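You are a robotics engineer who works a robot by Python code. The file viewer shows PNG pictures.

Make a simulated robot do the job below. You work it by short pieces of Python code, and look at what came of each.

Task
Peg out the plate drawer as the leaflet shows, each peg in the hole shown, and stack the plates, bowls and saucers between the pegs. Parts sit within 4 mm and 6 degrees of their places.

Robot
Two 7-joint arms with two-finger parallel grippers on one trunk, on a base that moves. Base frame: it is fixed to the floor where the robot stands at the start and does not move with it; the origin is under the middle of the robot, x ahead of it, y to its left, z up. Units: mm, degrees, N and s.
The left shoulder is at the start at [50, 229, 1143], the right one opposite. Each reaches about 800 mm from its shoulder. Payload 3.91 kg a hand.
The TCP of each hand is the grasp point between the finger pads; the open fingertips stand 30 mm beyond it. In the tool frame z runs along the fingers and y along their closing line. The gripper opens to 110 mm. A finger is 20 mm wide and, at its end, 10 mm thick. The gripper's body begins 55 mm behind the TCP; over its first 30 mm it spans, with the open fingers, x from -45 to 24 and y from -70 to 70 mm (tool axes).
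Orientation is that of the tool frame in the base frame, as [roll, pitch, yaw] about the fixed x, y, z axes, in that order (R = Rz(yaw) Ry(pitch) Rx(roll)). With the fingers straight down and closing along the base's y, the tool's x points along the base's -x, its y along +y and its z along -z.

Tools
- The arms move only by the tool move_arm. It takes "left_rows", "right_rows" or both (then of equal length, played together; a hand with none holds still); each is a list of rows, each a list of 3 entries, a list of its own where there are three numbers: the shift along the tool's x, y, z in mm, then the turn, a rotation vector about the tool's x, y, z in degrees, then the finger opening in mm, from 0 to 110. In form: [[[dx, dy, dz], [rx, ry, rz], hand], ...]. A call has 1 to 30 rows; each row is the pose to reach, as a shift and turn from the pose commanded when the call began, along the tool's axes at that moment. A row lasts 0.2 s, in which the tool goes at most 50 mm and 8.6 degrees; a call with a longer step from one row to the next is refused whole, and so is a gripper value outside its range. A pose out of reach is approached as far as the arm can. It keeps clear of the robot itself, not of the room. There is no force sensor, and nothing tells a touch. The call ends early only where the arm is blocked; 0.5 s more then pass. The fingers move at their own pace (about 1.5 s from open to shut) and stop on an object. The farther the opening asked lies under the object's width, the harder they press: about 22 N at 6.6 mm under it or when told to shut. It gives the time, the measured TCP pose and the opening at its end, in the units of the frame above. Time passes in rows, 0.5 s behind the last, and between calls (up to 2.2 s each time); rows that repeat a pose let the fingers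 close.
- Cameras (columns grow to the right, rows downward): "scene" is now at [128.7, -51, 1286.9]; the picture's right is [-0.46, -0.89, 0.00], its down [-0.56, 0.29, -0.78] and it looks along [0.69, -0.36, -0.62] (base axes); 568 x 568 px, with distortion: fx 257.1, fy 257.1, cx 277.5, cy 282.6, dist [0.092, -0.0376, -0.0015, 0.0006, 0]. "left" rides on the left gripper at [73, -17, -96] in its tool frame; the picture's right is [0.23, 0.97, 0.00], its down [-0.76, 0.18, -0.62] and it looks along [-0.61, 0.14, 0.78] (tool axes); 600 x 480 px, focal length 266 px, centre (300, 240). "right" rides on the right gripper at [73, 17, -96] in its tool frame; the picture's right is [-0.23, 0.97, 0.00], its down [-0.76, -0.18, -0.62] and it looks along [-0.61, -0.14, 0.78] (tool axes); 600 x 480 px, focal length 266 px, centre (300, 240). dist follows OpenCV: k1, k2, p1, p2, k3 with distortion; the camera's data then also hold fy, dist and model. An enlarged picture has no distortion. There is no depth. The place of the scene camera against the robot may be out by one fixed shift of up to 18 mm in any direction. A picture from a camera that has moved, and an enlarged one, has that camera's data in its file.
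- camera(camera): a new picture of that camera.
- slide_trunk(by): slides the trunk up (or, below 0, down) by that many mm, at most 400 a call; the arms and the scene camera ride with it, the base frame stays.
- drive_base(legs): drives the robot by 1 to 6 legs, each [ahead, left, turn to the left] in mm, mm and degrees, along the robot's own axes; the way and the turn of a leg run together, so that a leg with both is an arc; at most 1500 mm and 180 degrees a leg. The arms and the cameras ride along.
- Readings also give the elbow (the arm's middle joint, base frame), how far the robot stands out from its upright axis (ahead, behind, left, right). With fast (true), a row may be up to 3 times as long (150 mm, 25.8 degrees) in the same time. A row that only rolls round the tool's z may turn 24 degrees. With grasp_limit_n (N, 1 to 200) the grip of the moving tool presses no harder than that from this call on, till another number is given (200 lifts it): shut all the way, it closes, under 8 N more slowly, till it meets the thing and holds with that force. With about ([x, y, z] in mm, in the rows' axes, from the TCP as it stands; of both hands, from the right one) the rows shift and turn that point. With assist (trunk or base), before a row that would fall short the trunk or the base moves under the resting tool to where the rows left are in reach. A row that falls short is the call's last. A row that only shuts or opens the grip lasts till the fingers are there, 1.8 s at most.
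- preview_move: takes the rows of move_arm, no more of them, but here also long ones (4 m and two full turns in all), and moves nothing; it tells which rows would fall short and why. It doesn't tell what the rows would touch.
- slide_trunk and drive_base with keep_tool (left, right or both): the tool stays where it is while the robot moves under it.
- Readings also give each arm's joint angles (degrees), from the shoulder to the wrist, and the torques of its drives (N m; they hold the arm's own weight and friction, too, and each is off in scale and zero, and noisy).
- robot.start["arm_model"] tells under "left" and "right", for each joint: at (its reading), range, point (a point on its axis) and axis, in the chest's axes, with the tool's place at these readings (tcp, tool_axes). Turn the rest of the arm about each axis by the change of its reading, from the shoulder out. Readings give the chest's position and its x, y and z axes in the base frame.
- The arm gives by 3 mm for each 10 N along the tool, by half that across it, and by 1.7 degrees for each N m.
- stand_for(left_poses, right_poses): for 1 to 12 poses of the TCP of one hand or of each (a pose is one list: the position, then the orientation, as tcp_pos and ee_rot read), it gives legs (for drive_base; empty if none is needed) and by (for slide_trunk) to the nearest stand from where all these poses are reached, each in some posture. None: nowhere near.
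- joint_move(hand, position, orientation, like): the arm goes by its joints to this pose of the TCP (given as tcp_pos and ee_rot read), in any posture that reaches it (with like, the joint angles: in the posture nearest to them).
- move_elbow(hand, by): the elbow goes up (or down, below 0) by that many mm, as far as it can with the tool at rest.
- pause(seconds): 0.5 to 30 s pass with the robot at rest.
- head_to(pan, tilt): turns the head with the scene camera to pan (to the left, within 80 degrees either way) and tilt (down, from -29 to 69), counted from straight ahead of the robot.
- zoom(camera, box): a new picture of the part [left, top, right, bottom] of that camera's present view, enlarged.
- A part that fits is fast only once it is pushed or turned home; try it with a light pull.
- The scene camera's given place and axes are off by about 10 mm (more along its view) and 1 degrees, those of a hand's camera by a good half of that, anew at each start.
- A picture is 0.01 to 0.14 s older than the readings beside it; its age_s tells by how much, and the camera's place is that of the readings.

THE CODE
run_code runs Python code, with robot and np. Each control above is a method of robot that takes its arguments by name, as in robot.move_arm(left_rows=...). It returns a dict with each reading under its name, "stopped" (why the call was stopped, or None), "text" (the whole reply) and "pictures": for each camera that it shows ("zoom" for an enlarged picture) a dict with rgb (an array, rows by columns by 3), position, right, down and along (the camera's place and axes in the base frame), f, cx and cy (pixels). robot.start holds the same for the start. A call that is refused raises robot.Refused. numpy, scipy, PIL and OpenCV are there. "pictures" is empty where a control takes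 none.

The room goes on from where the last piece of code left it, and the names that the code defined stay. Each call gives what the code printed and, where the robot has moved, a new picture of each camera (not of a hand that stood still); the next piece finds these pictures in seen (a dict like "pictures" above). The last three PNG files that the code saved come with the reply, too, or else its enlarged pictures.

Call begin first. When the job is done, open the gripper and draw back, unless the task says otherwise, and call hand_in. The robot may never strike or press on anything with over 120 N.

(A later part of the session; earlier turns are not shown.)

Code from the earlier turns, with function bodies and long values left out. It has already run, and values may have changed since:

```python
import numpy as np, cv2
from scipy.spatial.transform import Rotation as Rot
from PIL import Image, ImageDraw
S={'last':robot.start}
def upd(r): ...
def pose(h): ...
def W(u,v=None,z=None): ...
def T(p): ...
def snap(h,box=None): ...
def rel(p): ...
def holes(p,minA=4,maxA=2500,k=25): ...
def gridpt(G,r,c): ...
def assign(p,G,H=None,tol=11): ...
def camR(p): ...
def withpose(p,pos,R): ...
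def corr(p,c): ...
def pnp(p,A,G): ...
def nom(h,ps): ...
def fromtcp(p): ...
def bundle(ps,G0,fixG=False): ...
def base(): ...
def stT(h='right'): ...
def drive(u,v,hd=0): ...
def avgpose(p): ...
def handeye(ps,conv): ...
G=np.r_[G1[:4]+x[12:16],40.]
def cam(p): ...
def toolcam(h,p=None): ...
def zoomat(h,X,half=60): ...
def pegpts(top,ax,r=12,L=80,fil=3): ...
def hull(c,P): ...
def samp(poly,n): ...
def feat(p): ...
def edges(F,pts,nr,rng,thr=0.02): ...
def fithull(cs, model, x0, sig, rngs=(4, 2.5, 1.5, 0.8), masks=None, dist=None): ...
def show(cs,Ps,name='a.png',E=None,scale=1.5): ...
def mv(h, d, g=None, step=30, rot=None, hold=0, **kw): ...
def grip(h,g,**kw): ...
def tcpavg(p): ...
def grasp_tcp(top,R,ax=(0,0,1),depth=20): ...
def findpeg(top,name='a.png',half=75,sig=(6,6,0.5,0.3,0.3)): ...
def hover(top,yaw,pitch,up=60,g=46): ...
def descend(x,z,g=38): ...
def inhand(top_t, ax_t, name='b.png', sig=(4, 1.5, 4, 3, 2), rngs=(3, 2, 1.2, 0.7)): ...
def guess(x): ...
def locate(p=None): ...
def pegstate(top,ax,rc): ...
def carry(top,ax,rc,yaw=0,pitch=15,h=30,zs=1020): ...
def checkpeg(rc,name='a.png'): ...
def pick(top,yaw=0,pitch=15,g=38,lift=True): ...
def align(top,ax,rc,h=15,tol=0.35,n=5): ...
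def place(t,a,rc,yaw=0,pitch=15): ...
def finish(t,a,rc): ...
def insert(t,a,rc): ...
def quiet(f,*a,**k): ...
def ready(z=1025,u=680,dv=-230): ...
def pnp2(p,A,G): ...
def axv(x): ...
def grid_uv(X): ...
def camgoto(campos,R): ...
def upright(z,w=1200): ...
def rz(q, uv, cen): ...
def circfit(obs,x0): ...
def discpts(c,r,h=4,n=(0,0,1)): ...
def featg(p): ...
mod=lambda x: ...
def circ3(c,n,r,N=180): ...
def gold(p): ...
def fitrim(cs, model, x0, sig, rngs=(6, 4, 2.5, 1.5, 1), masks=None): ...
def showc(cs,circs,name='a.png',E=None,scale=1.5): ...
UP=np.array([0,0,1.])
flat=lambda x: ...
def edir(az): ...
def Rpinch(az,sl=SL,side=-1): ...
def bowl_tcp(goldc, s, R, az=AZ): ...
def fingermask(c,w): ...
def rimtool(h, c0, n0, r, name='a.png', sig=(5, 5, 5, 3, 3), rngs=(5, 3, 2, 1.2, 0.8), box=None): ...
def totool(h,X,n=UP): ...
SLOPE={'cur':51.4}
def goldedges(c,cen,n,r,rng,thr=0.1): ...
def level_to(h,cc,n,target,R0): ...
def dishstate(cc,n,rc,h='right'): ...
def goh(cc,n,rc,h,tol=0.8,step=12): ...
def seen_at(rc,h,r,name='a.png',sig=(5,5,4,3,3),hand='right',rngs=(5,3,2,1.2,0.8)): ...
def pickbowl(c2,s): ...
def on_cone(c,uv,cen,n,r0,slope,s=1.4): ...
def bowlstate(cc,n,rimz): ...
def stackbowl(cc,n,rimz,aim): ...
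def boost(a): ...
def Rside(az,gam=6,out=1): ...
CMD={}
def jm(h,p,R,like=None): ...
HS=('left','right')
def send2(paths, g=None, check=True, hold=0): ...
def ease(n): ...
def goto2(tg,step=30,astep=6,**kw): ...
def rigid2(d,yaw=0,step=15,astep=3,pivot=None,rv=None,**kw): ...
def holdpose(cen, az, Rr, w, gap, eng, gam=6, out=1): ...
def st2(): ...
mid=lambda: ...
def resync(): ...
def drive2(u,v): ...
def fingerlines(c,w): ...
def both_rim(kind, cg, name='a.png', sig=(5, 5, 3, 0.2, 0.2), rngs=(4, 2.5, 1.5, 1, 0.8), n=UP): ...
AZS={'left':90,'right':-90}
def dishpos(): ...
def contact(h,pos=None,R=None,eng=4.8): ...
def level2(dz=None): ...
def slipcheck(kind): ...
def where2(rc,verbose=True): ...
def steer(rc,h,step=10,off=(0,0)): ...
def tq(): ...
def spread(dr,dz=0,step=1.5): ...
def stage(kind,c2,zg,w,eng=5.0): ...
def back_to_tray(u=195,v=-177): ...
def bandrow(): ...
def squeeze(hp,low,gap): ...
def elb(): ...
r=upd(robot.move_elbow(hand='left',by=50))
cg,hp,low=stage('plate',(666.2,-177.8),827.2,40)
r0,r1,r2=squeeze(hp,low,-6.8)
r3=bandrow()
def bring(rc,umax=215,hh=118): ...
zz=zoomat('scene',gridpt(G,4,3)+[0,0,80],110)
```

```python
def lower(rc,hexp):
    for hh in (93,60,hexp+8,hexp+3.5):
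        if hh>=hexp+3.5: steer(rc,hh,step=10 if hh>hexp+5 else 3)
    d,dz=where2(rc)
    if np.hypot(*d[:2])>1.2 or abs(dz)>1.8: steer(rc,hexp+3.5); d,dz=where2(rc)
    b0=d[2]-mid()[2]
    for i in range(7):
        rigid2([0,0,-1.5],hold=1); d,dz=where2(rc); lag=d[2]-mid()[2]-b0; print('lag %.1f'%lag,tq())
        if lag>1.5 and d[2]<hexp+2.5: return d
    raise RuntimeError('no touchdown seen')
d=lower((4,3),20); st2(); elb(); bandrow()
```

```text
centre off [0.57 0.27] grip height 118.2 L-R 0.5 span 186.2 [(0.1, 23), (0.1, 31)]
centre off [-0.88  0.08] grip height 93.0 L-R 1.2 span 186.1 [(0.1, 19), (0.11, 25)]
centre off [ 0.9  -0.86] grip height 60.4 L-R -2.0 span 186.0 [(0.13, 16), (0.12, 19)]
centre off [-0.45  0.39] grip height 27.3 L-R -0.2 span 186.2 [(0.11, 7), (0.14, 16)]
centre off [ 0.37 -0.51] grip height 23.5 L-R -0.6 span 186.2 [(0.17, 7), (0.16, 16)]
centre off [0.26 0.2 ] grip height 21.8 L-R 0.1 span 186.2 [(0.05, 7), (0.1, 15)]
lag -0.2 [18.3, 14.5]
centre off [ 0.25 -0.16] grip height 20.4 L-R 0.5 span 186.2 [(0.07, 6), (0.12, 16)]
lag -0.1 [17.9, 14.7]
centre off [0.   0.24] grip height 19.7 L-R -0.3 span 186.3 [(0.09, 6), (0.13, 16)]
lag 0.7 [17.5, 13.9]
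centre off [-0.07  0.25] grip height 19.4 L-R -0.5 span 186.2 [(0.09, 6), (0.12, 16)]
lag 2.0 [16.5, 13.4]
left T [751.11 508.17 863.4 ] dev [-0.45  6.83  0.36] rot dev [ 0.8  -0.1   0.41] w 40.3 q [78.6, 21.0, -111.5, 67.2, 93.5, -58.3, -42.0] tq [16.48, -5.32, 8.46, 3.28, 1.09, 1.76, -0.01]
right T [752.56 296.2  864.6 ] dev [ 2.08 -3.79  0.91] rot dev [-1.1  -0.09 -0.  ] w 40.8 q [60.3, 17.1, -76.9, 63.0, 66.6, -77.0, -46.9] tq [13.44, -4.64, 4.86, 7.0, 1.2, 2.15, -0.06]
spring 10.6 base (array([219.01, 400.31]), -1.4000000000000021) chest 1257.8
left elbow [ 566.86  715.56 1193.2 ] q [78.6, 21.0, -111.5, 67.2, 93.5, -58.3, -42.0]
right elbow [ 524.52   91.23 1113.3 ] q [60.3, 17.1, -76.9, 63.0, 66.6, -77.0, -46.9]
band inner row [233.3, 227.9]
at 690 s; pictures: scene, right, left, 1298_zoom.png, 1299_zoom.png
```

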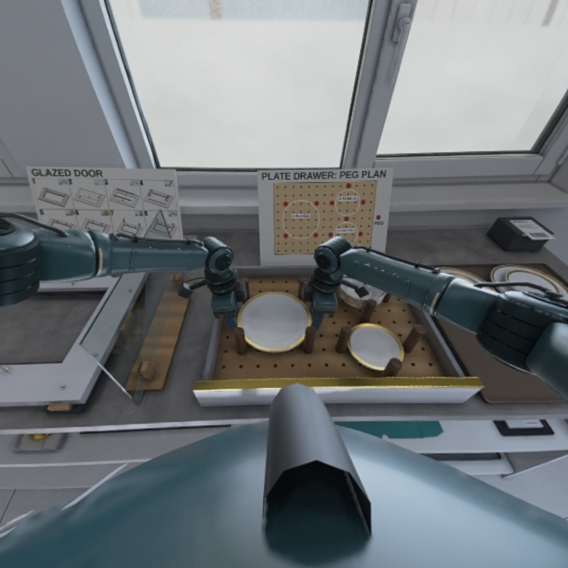

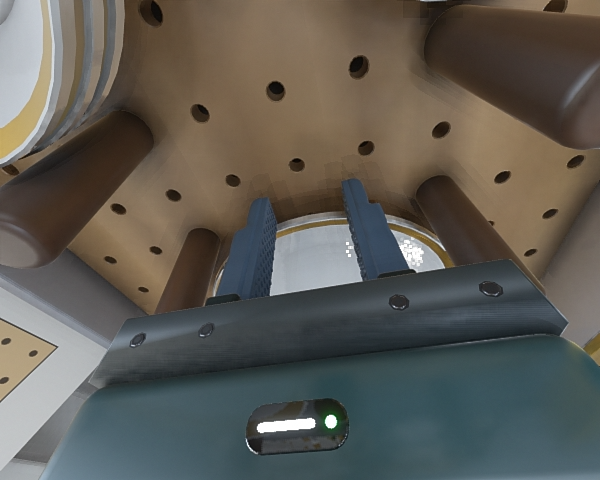

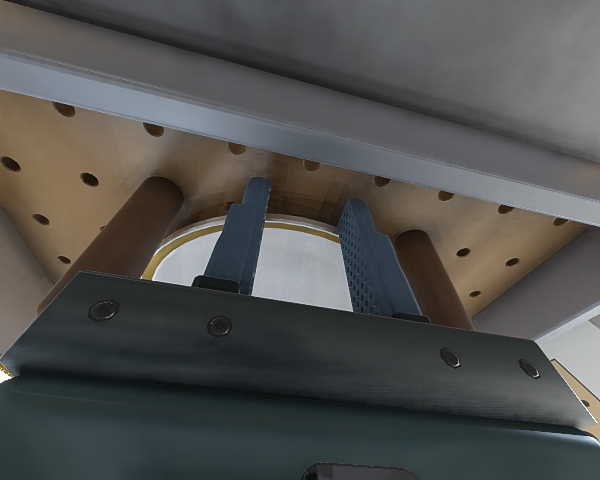

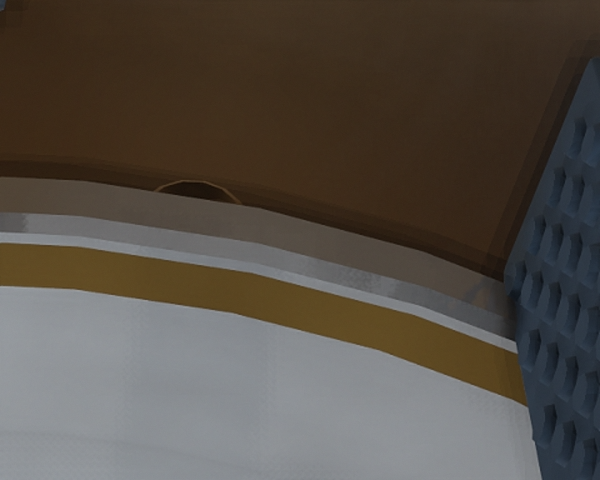

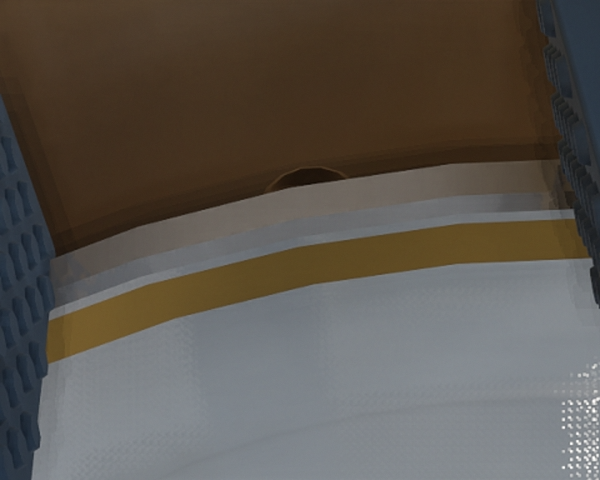

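```python
def release(rc,hb,rg,sq=4.5):
    spread(sq,1.5); spread(4.5)
    rigid2([0,0,15],step=5); rigid2([0,0,985-mid()[2]],step=25,hold=1)
    for h,nm in zip(HS,'ab'): seen_at(rc,hb,rg,nm+'.png',hand=h)
release((4,3),23.7,94.25,5)
back_to_tray(225,-60); st2()
```

```text
left rim in tool [-93.41   1.04 153.66] [-0.109, 0.001, -0.994] (0.95, 120) | world [752.18 402.24 843.47] tilt [-0.16 -0.26]
DISH at (4, 3) off [-0.02  0.13] band height 23.2 tilt [-0.1 -0.2] pnp 0.12 25
right rim in tool [-94.68  -1.83 153.19] [-0.103, -0.003, -0.995] (0.94, 122) | world [750.6  400.19 842.96] tilt [-0.13  0.14]
DISH at (4, 3) off [-0.11  0.14] band height 22.7 tilt [-0.06  0.15] pnp 0.08 28
left T [696.49  49.76 985.5 ] dev [ 0.14 -1.15  0.82] rot dev [-0.1  -0.1  -0.03] w 40.2 q [91.3, 33.6, -108.7, 95.5, 92.2, -66.5, -27.7] tq [15.6, 0.32, 6.29, 0.28, 0.12, -0.11, -0.07]
right T [ 695.24 -168.3   986.7 ] dev [-0.14  1.15  1.38] rot dev [-0.2  -0.2   0.03] w 40.4 q [65.1, 29.0, -72.4, 92.4, 71.5, -90.4, -32.5] tq [12.82, 0.52, 4.93, 2.48, 0.06, 0.21, -0.01]
spring -2.3 base (array([222.37, -56.49]), -1.9000000000000021) chest 1267.9
at 701 s; pictures: scene, right, left, a.png, b.png
```

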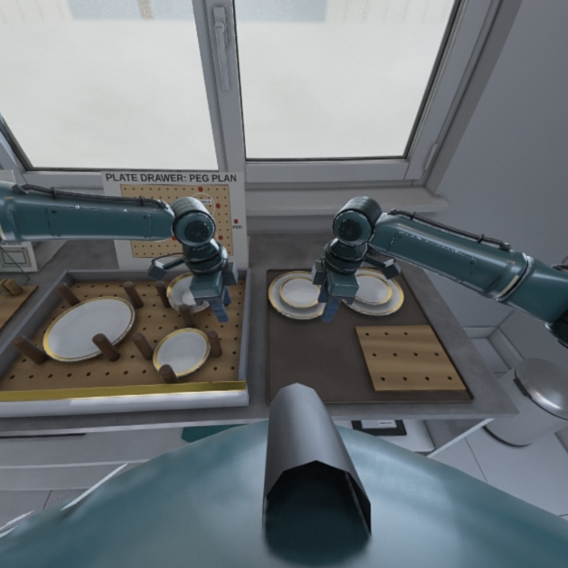

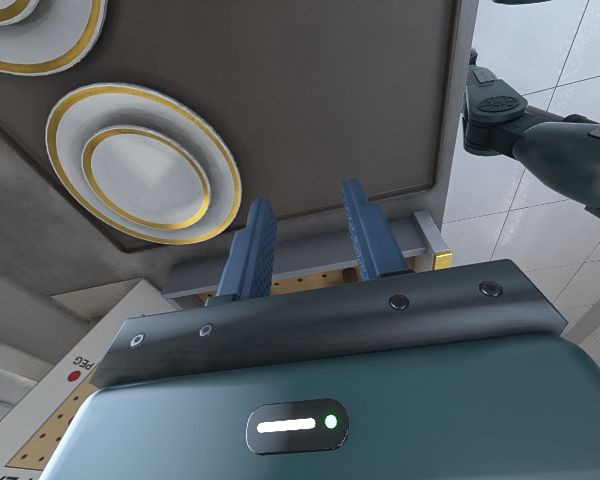

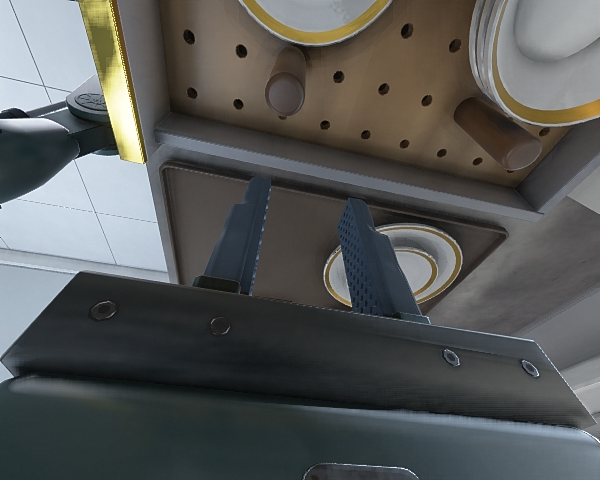

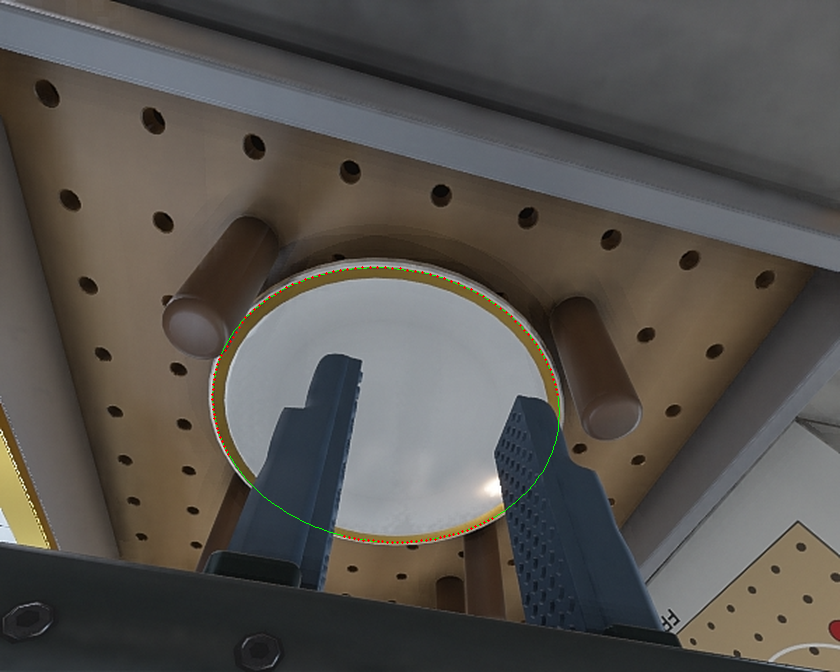

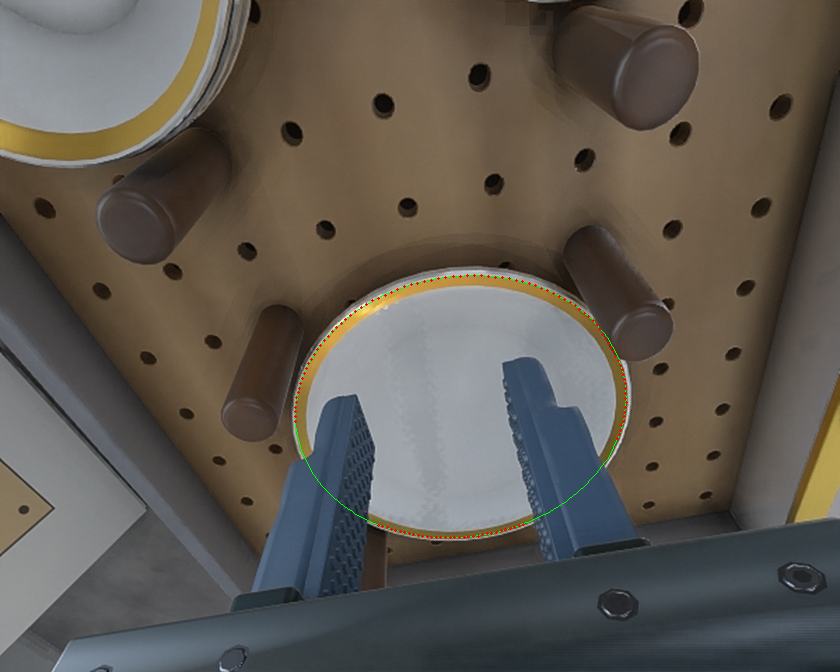

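```python
AL=np.radians(52)
def turn2(deg):
    b0=list(S['last']['robot x, y, heading']); upd(robot.drive_base(legs=[[0,0,float(deg)]])); r=upd(robot.pause(seconds=0.5)); b1=r['robot x, y, heading']; Q=Rot.from_euler('z',b1[2]-b0[2],degrees=True)
    for hh in CMD: CMD[hh]=(Q.apply(CMD[hh][0]-[b0[0],b0[1],0])+[b1[0],b1[1],0],Q*CMD[hh][1])
    resync()
def drag_pose(cg,az,side,eng=11,wc=11.8):
    R=Rpinch(az,AL,side); e=edir(az); K=cg+e*97-[0,0,4.2]; nup=-np.sin(AL)*e+np.cos(AL)*UP
    return K+nup*wc/2+R.apply([0,0,eng-30]),R
goto2({'left':(CMD['left'][0]+W(-40,110,60),CMD['left'][1])})
drive2(150,-40); turn2(-base()[1]); print(base())
cg=W(870.9,-140.3,827.2)
pg,Rg=drag_pose(cg,180,1); pre=pg-Rg.apply([0,0,30])
goto2({'right':(pre+[0,0,90],Rg)},g=20); goto2({'right':(pre,Rg)},step=15,hold=2); stT()
cc,n,z=rimtool('right',*totool('right',cg),94.25,'a.png',sig=(5,5,3,0.2,0.2))
```

```text
(array([147.7 , -40.59]), -0.3000000000000007)
right T [ 748.54 -138.07  867.9 ] zax [ 0.62  0.   -0.79] yax [-0.79 -0.   -0.62] w 20.1 q [56.4, 20.9, -83.1, 73.3, 24.7, -57.2, -21.0] base (array([147.7 , -40.59]), -0.3000000000000007) chest z 1262.1 None
right rim in tool [  1.72 -69.64 106.82] [0.0, -0.618, -0.786] (1.0, 152) | world [ 868.45 -140.73  826.05] tilt [0.11 0.08]
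at 709 s; pictures: scene, right, left, a.png
```

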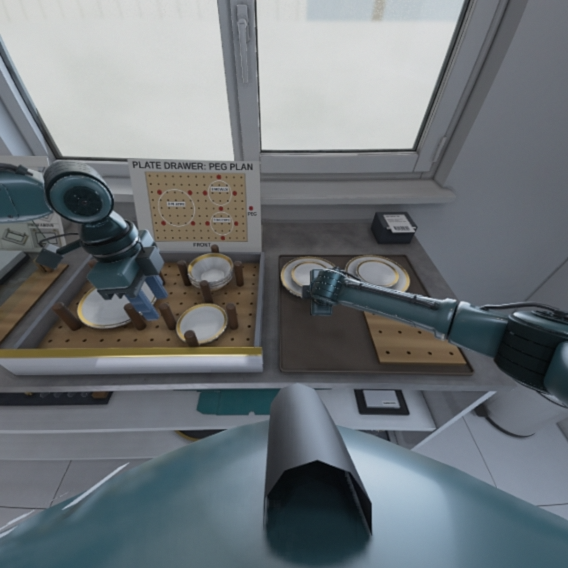

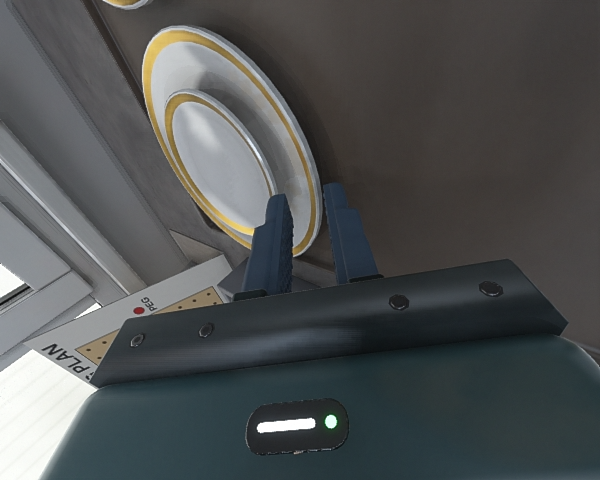

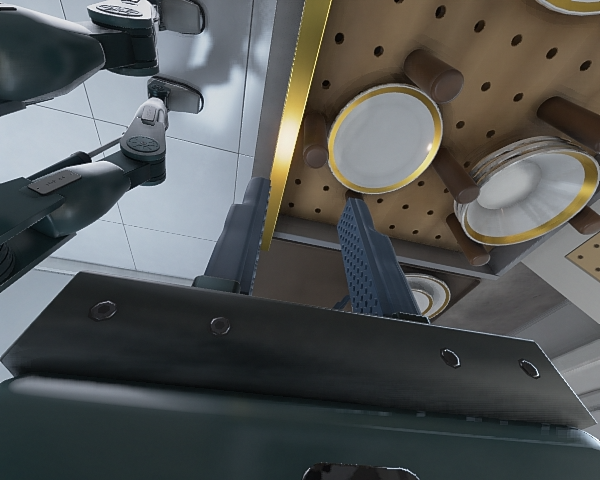

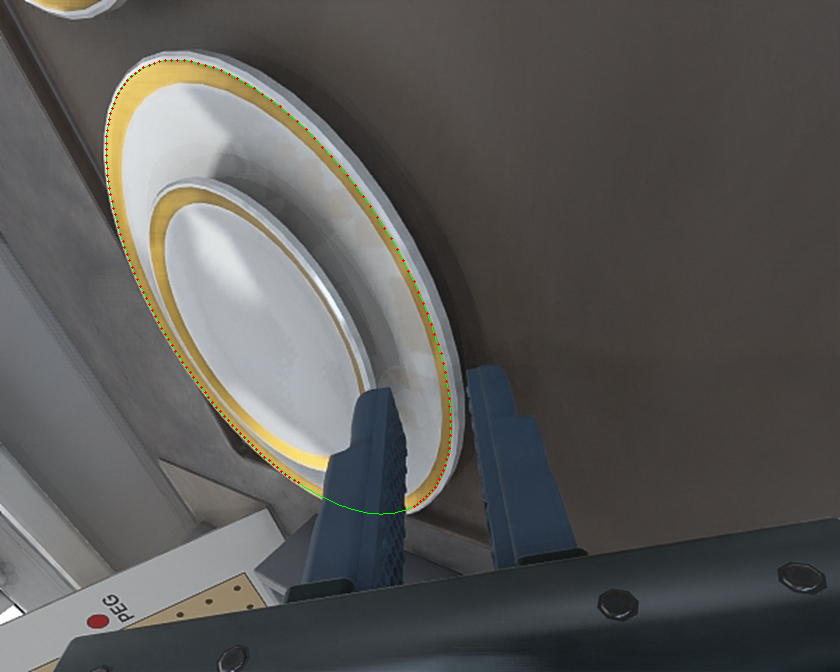

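```python
def drag_in(h,cc,z,az,side):
    p,R=tcpavg(z); cw=p+R.apply(cc); pg,Rg=drag_pose(cw,az,side,10,11.3); d=pg-p; zt=R.apply([0,0,1]); c0,R0=CMD[h]
    goto2({h:(c0+d-zt*(d@zt),R0)},hold=1); goto2({h:(c0+d,R0)},step=8,hold=1)
    cc,n,z=rimtool(h,*totool(h,cw),94.25,None,sig=(5,5,3,0.2,0.2))
    p,R=pose(h); K=cc+R.inv().apply(edir(az)*97-[0,0,4.2]); print('rim corner in tool',K)
    return cc,n
cc,n=drag_in('right',cc,z,180,1)
print(grip('right',6)); c1,n1,z=rimtool('right',cc,n,94.25,None,sig=(5,5,5,2,2))
goto2({'right':(CMD['right'][0]+W(-25,-3,0),CMD['right'][1])},step=5,hold=1)
c2,n2,z=rimtool('right',c1,n1,94.25,'a.png',sig=(5,5,5,2,2)); stT()
```

```text
right rim in tool [ -0.71 -72.17  76.2 ] [0.001, -0.618, -0.786] (1.0, 144) | world [ 868.63 -140.61  826.04] tilt [0.08 0.05]
rim corner in tool [-0.88  6.76 19.65]
11.6
right rim in tool [ -1.45 -72.4   76.7 ] [0.002, -0.621, -0.783] (1.0, 143) | world [ 869.51 -140.99  826.76] tilt [0.07 0.05]
right rim in tool [ -1.37 -72.18  77.36] [0.003, -0.627, -0.779] (1.0, 142) | world [ 845.88 -143.17  826.51] tilt [0.16 0.04]
right T [ 742.16 -144.47  842.9 ] zax [ 0.63 -0.   -0.78] yax [-0.78 -0.   -0.63] w 11.4 q [53.4, 20.8, -83.4, 71.6, 21.0, -54.4, -19.2] base (array([147.7 , -40.59]), -0.3000000000000007) chest z 1262.1 None
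at 713 s; pictures: scene, right, a.png
```

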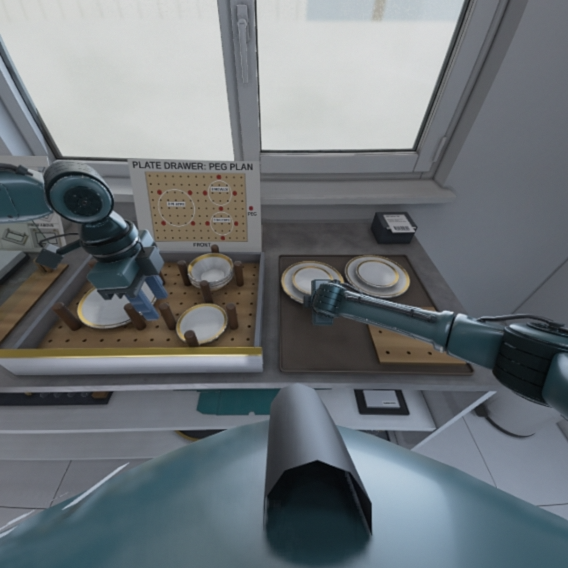

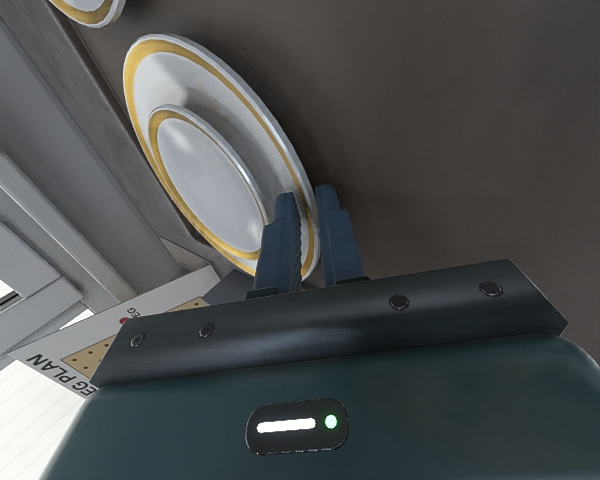

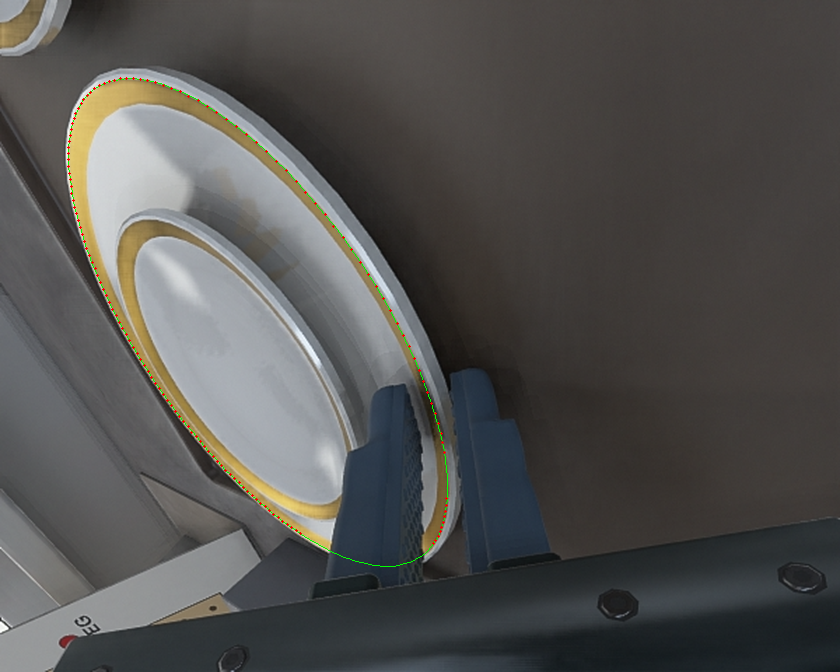

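```python
goto2({'right':(CMD['right'][0]+W(-156,-14,0),CMD['right'][1])},step=10,hold=1)
c2,n2,z=rimtool('right',c2,n2,94.25,None,sig=(5,5,5,2,2)); stT()
def drag_out(h,c2,n2):
    grip(h,20); R=CMD[h][1]; goto2({h:(CMD[h][0]-R.apply([0,0,30]),R)},step=8,hold=1)
    cc,n,z=rimtool(h,c2+[0,0,30],n2,94.25,'a.png',sig=(5,5,5,2,2)); p,R_=tcpavg(z); cw=T(p+R_.apply(cc))
    cs_,n_,z=rimtool(h,cc+n*7.6,n,61.26,'b.png',sig=(5,5,5,0.5,0.5)); sw=T(p+R_.apply(cs_))
    goto2({h:(CMD[h][0]+[0,0,110],R)},step=25)
    return cw,sw
cw,sw=drag_out('right',c2,n2); print(cw,sw)
```

```text
right rim in tool [ -1.52 -72.07  77.73] [0.002, -0.629, -0.777] (1.0, 142) | world [ 689.17 -157.38  826.27] tilt [0.07 0.01]
right T [ 584.92 -158.02  842.1 ] zax [ 0.63 -0.   -0.78] yax [-0.78 -0.   -0.63] w 11.3 q [43.0, 35.8, -88.2, 106.7, 5.4, -71.1, -3.4] base (array([147.79, -40.56]), -0.3000000000000007) chest z 1261.9 None
right rim in tool [ -1.48 -74.75 113.87] [-0.033, -0.622, -0.782] (0.71, 129) | world [ 693.73 -158.13  820.08] tilt [0.17 2.06]
right rim in tool [ -1.85 -77.81  99.12] [-0.003, -0.627, -0.779] (1.0, 103) | world [ 686.97 -157.72  833.54] tilt [0.51 0.37]
[ 693.73 -158.13  820.08] [ 686.97 -157.72  833.54]
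at 720 s; pictures: scene, right, a.png, b.png
```

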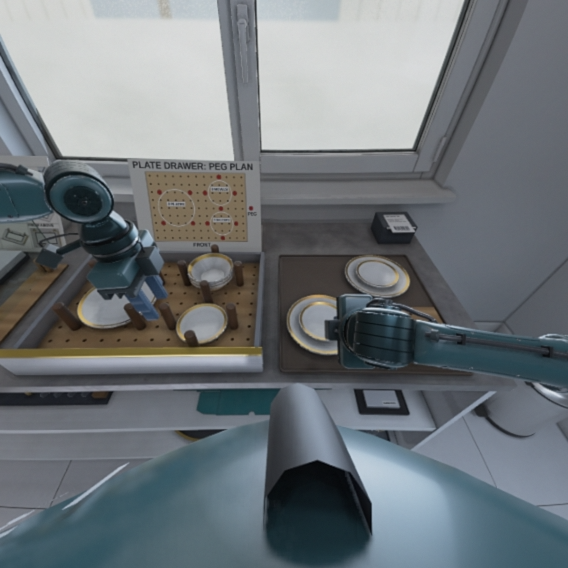

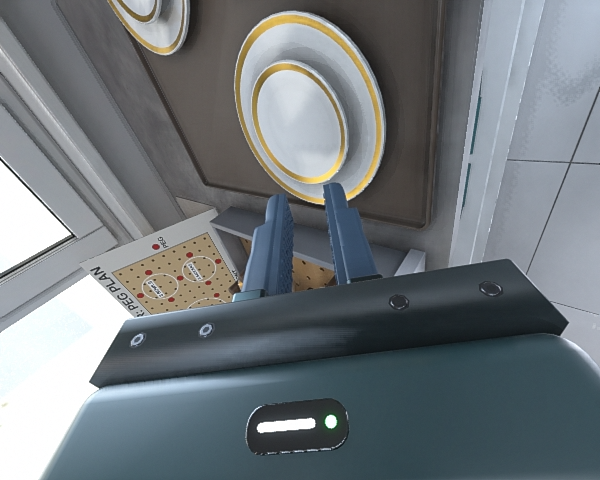

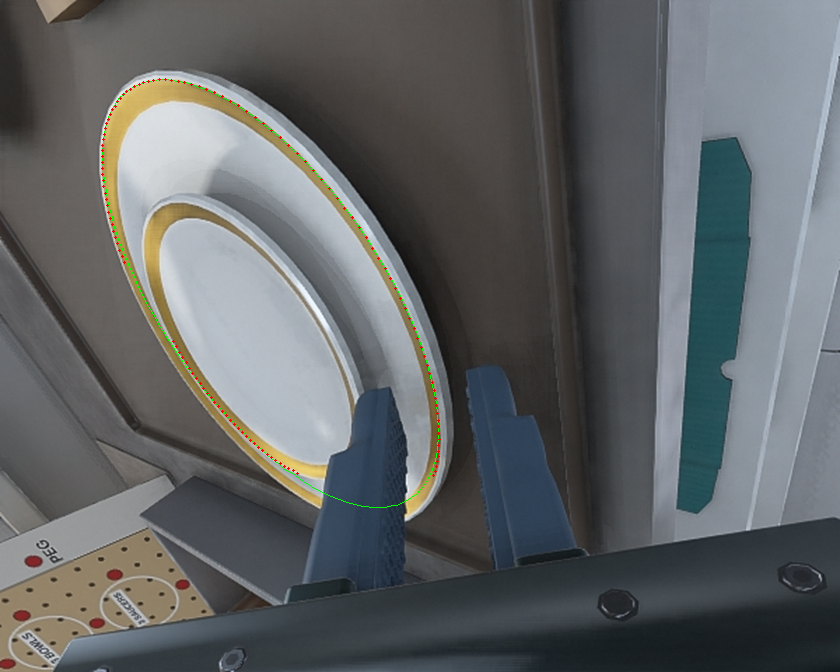

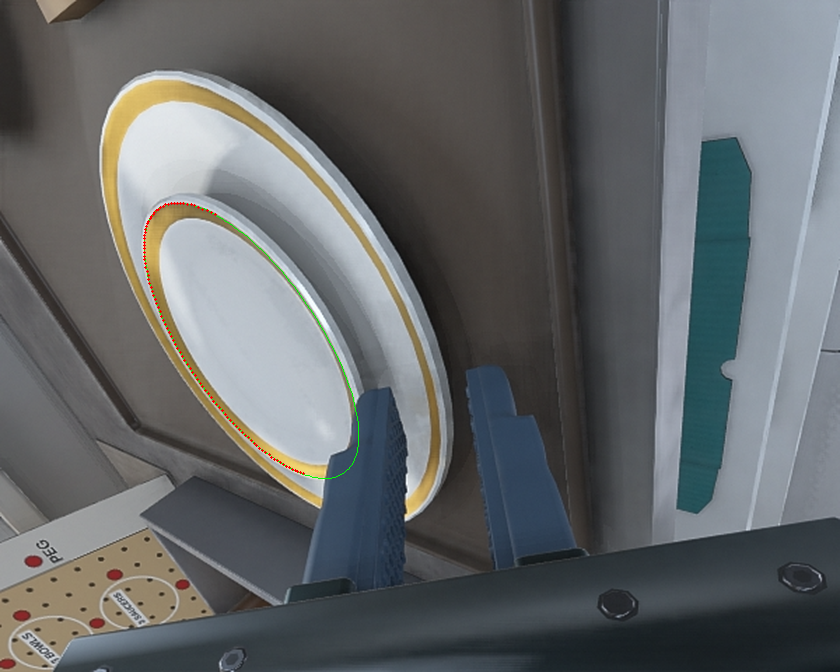

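```python
import inspect
st2()
print(HS,AZS,SLOPE)
```

```text
left T [ 578.56  188.65 1043.7 ] dev [ 0.82 -1.04 -0.98] rot dev [-0.1  -0.1  -0.13] w 40.2 q [101.6, 56.0, -109.7, 111.1, 96.0, -73.3, -35.8] tq [12.43, -1.42, 5.9, 0.36, 0.12, -0.09, -0.07]
right T [ 564.94 -159.46  975.7 ] dev [ 0.17 -0.66  2.87] rot dev [-0.1 -0.3  0.2] w 20.0 q [52.3, 40.5, -80.8, 128.1, 19.8, -89.8, -7.8] tq [8.54, 1.88, 4.08, 3.28, -0.47, 0.13, 0.01]
spring -1.1 base (array([147.7 , -40.59]), -0.3000000000000007) chest 1262.0
('left', 'right') {'left': 90, 'right': -90} {'cur': 21}
at 720 s; pictures: none, as the robot has not moved
```

```python
from PIL import Image
p=snap('scene'); Image.fromarray(p['rgb']).resize((1136,1136)).save('a.png')
```

```text
at 720 s; pictures: a.png
```

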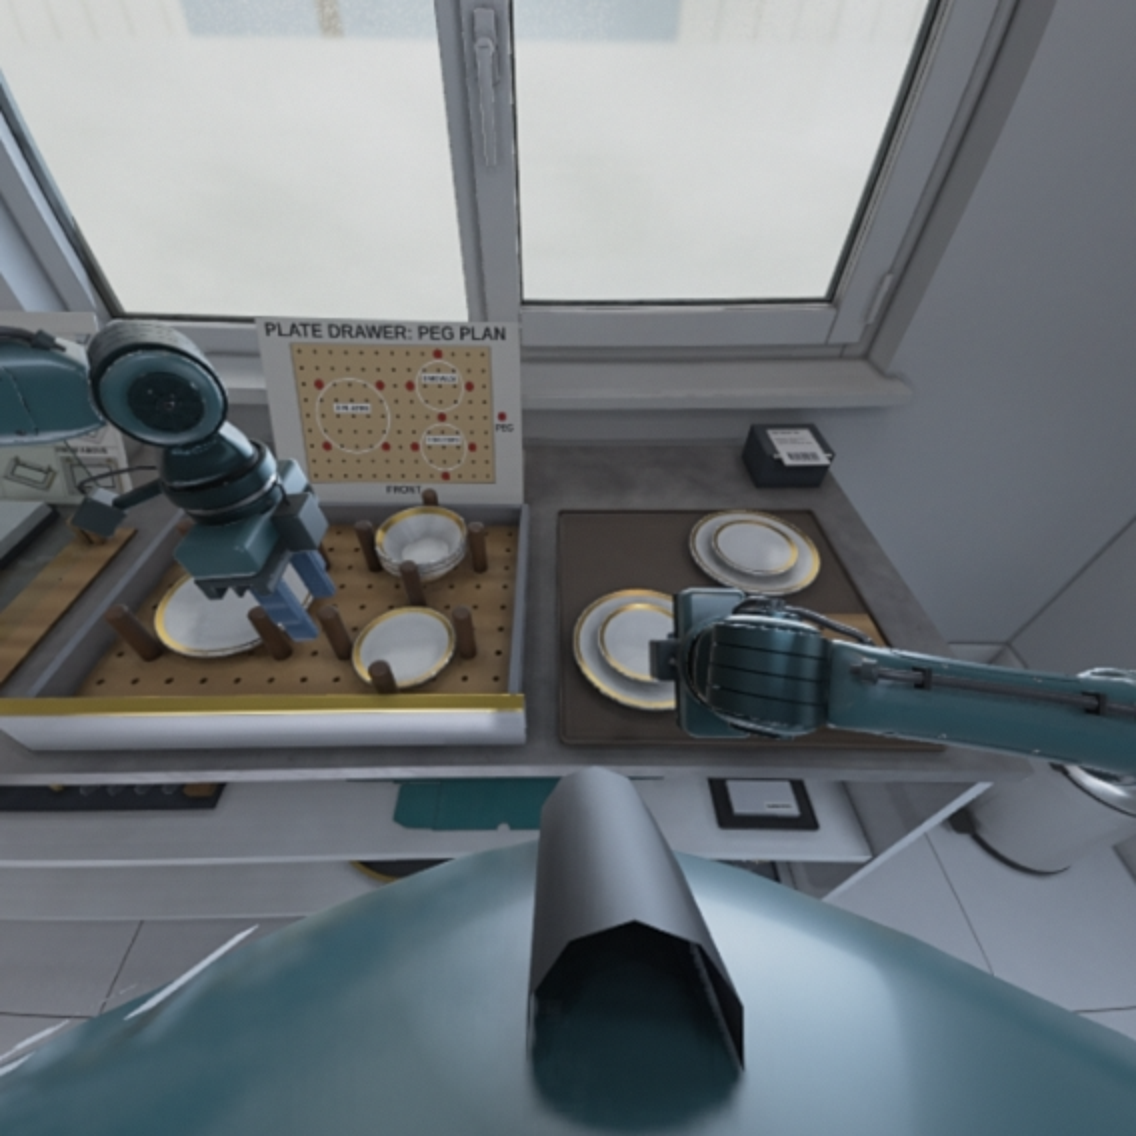

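```python
goto2({'right':(W(590,-170,1040),Rside(-90))},g=None,step=25,astep=6,hold=1)
st2()
drive2(197,-160)
st2(); elb()
```

```text
left T [ 578.66  188.68 1043.7 ] dev [ 0.92 -1.01 -0.98] rot dev [-0.1  -0.1  -0.13] w 40.2 q [101.6, 56.0, -109.7, 111.1, 96.0, -73.3, -35.8] tq [12.25, -1.18, 6.19, 0.24, 0.09, -0.1, 0.0]
right T [ 589.35 -169.83 1040.8 ] dev [-0.65  0.17  0.8 ] rot dev [-0.2  -0.3  -0.13] w 20.0 q [64.1, 36.0, -63.2, 106.2, 75.0, -100.3, -26.6] tq [11.03, 1.9, 4.75, 1.58, 0.04, 0.3, -0.06]
spring -1.3 base (array([147.7 , -40.59]), -0.3000000000000007) chest 1262.0
left T [ 625.54   71.85 1045.3 ] dev [ 0.26 -0.97  0.62] rot dev [-0.1  -0.1  -0.05] w 40.2 q [101.6, 56.0, -109.7, 111.1, 96.0, -73.3, -35.8] tq [12.37, -0.89, 6.25, 0.1, 0.1, -0.07, 0.0]
right T [ 637.36 -285.89 1041.  ] dev [-0.26  0.97  1.  ] rot dev [-0.2  -0.4   0.05] w 20.0 q [64.1, 36.0, -63.2, 106.2, 74.8, -100.2, -26.7] tq [11.68, 1.05, 4.63, 1.9, 0.09, 0.24, -0.03]
spring -2.0 base (array([ 194.58, -159.09]), 0.1999999999999993) chest 1261.7
left elbow [ 434.21  319.57 1292.8 ] q [101.6, 56.0, -109.7, 111.1, 96.0, -73.3, -35.8]
right elbow [ 486.7  -552.86 1155.8 ] q [64.1, 36.0, -63.2, 106.2, 74.8, -100.2, -26.7]
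at 725 s; pictures: scene, right, left
```

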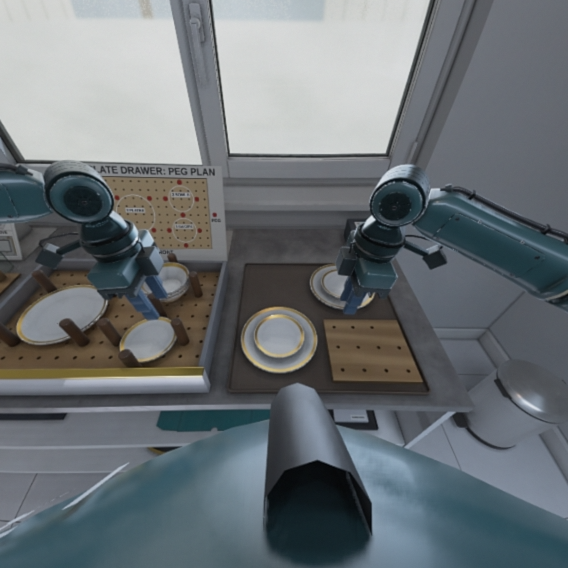

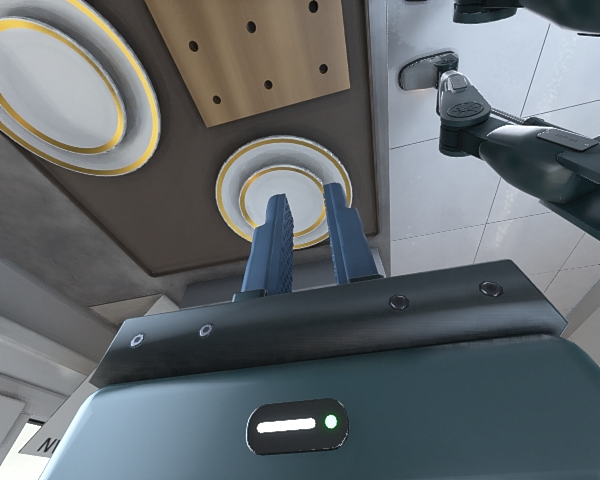

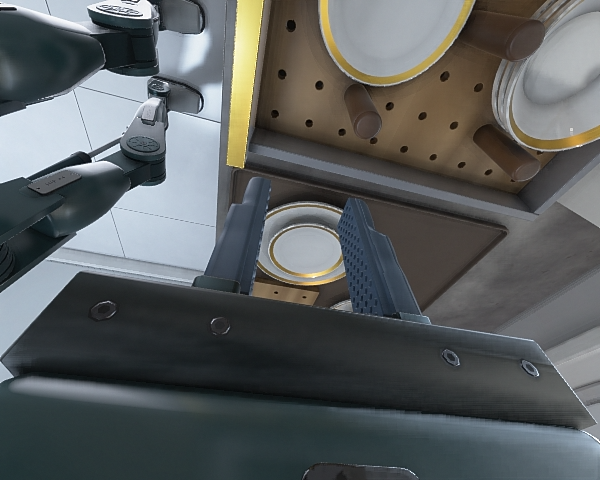

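```python
cg,hp,low=stage('saucer',(687.5,-157.7),834.8,30,eng=4.8)
print(T(cg))
```

```text
left gap [-4.65 -6.37] eng [-71.07 -71.12] side 3.4 world [ 691.77 -155.72  834.88] tilt [-0.03 -0.07] 1.0, 101
right gap [-2.43 -0.91] eng [-71.43 -71.23] side -3.1 world [ 690.35 -157.12  834.3 ] tilt [-0.    0.21] 1.0, 94
dish at [ 691.06 -156.42  834.59]
left T [693.06 -78.75 855.4 ] dev [ 2.01 -1.63 -0.02] rot dev [-0.3  -0.1  -0.09] w 29.7 q [77.3, 19.5, -112.1, 74.3, 88.5, -56.3, -33.6] tq [16.21, 0.4, 5.25, 0.93, 0.06, 0.02, -0.07]
right T [ 692.03 -235.64  857.8 ] dev [0.98 0.08 2.38] rot dev [-0.2  -0.4  -0.04] w 30.2 q [53.8, 20.1, -73.2, 74.3, 60.1, -78.8, -39.5] tq [13.13, 0.39, 4.16, 3.87, 0.07, 0.16, 0.02]
spring -1.7 base (array([ 194.58, -159.09]), 0.1999999999999993) chest 1260.2
left gap [2.13 2.36] eng [4.51 4.45] side -0.5 world [ 691.84 -155.81  834.96] tilt [-0.   -0.01] 1.0, 28
right gap [5.39 4.71] eng [3.39 3.6 ] side 1.6 world [ 690.05 -156.5   835.09] tilt [0.   0.05] 1.0, 22
[ 691.06 -156.42  834.8 ]
at 731 s; pictures: scene, right, left, a.png
```

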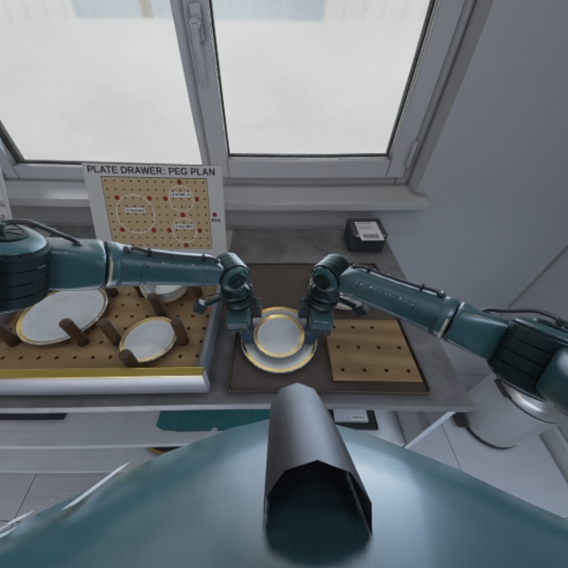

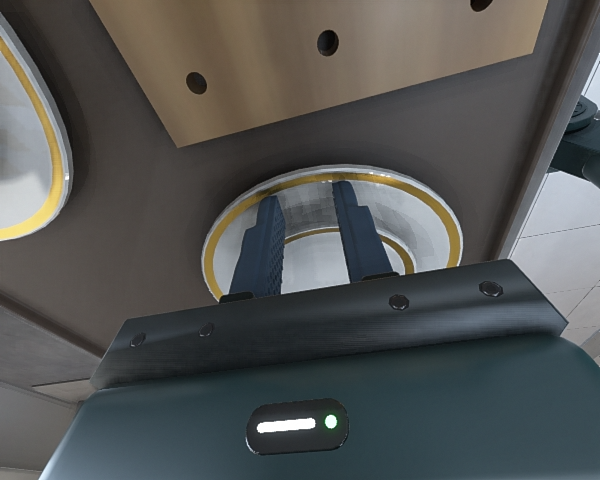

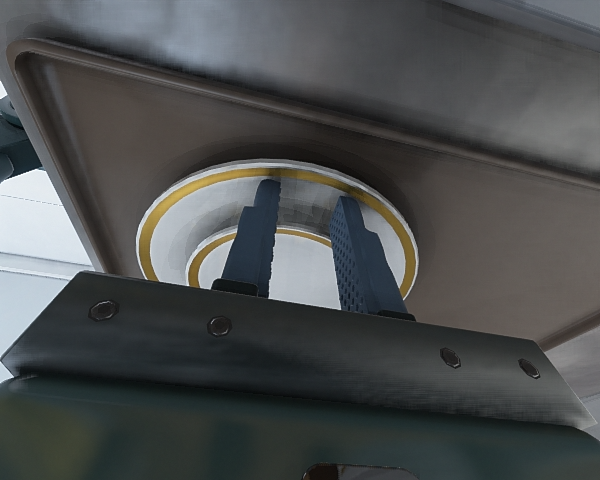

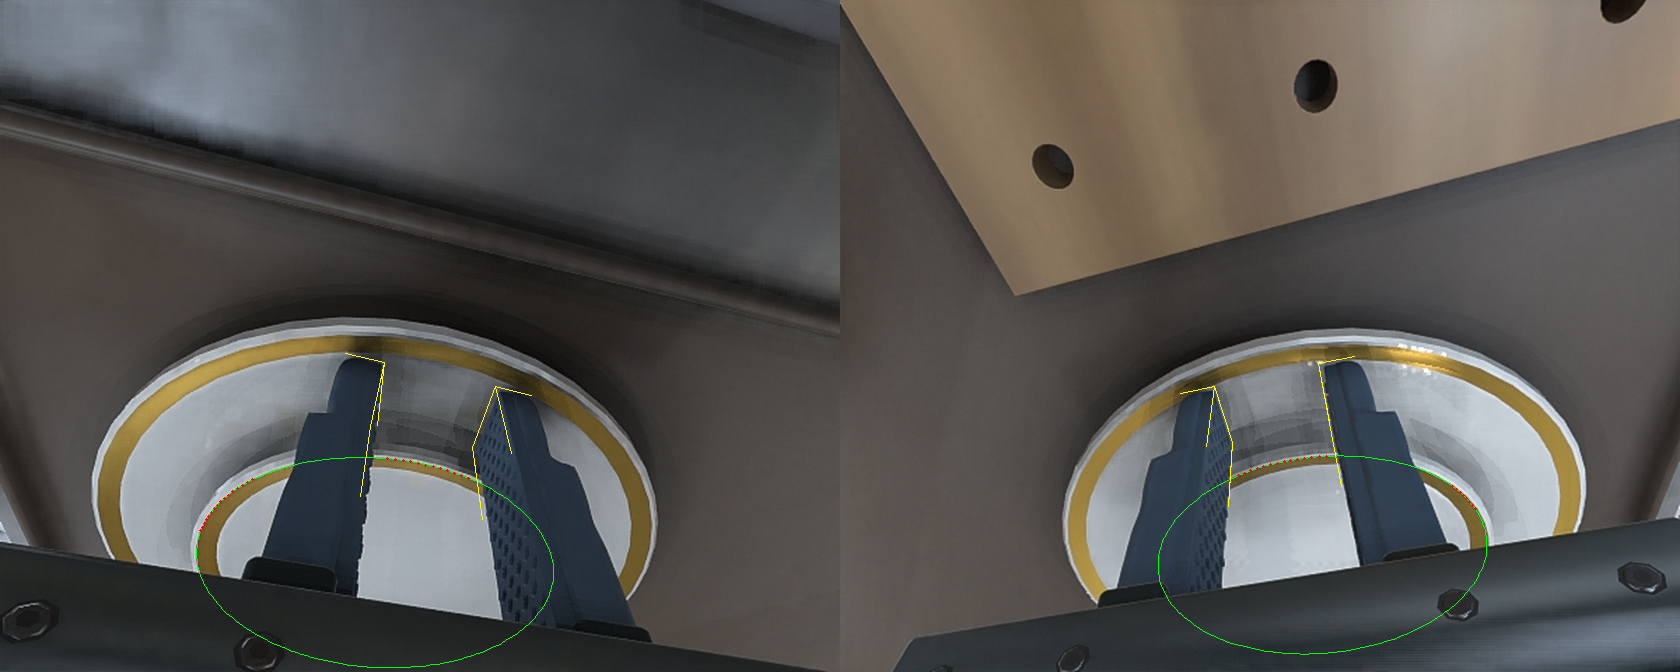

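```python
hp0=hp
hpx=lambda low,gap:{h:(p-[0,0,1.5 if h=='right' else 0],R) for h,(p,R) in hp0(low,gap).items()}
goto2(hpx(low,4.5),step=1,hold=1); st2()
o=both_rim('saucer',cg,None)
r0,r1,r2=squeeze(hpx,low,-5.5)
```

```text
left T [693.06 -78.75 855.4 ] dev [ 2.01 -1.63 -0.02] rot dev [-0.3  -0.1  -0.09] w 29.7 q [77.3, 19.5, -112.1, 74.4, 88.5, -56.3, -33.6] tq [16.14, 0.01, 5.1, 0.74, 0.08, -0.11, 0.0]
right T [ 692.25 -235.99  855.6 ] dev [ 1.19 -0.27  1.68] rot dev [-0.2  -0.4  -0.04] w 30.1 q [53.7, 20.0, -73.2, 74.2, 60.1, -78.7, -39.5] tq [12.53, 0.0, 3.72, 3.67, 0.08, 0.14, 0.02]
spring -1.4 base (array([ 194.58, -159.09]), 0.1999999999999993) chest 1260.2
left gap [2.33 2.53] eng [4.08 4.03] side -0.5 world [ 691.87 -156.    834.58] tilt [-0.01 -0.02] 1.0, 28
right gap [4.95 4.23] eng [4.59 4.8 ] side 1.7 world [ 689.7  -157.17  834.67] tilt [0.03 0.04] 1.0, 22
left T [692.47 -83.55 856.  ] dev [1.41 3.58 0.58] rot dev [ 0.4  -0.1  -0.09] w 29.7 q [78.2, 18.0, -113.5, 73.7, 89.4, -56.1, -32.7] tq [15.79, -5.14, 7.33, 2.65, 0.95, 1.19, 0.07]
right T [ 691.72 -229.97  855.4 ] dev [ 0.67 -4.25  1.48] rot dev [-0.9  -0.3  -0.03] w 30.7 q [54.0, 18.8, -73.5, 73.4, 59.6, -79.2, -39.1] tq [13.23, -3.72, 4.26, 5.46, 0.72, 1.9, 0.06]
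spring 7.8 base (array([ 194.58, -159.09]), 0.1999999999999993) chest 1259.8
band inner row [232.5, 228.8]
band inner row [232.5, 228.9]
band inner row [232.5, 228.9]
left T [691.61 -84.13 860.  ] dev [ 0.55  2.99 -0.42] rot dev [ 0.5  -0.1   0.01] w 29.7 q [78.6, 18.1, -113.4, 74.3, 89.3, -56.6, -32.2] tq [16.29, -5.09, 8.08, 3.22, 1.05, 1.37, 0.0]
right T [ 691.98 -231.46  859.6 ] dev [ 0.92 -5.74  0.68] rot dev [-1.1  -0.4   0.06] w 30.8 q [54.3, 19.0, -73.4, 73.9, 59.7, -79.9, -38.8] tq [13.46, -3.61, 5.11, 6.05, 0.88, 2.23, 0.12]
spring 8.7 base (array([ 194.58, -159.09]), 0.1999999999999993) chest 1259.8
at 738 s; pictures: scene, right, left, 1384_zoom.png, 1386_zoom.png, 1387_zoom.png
```

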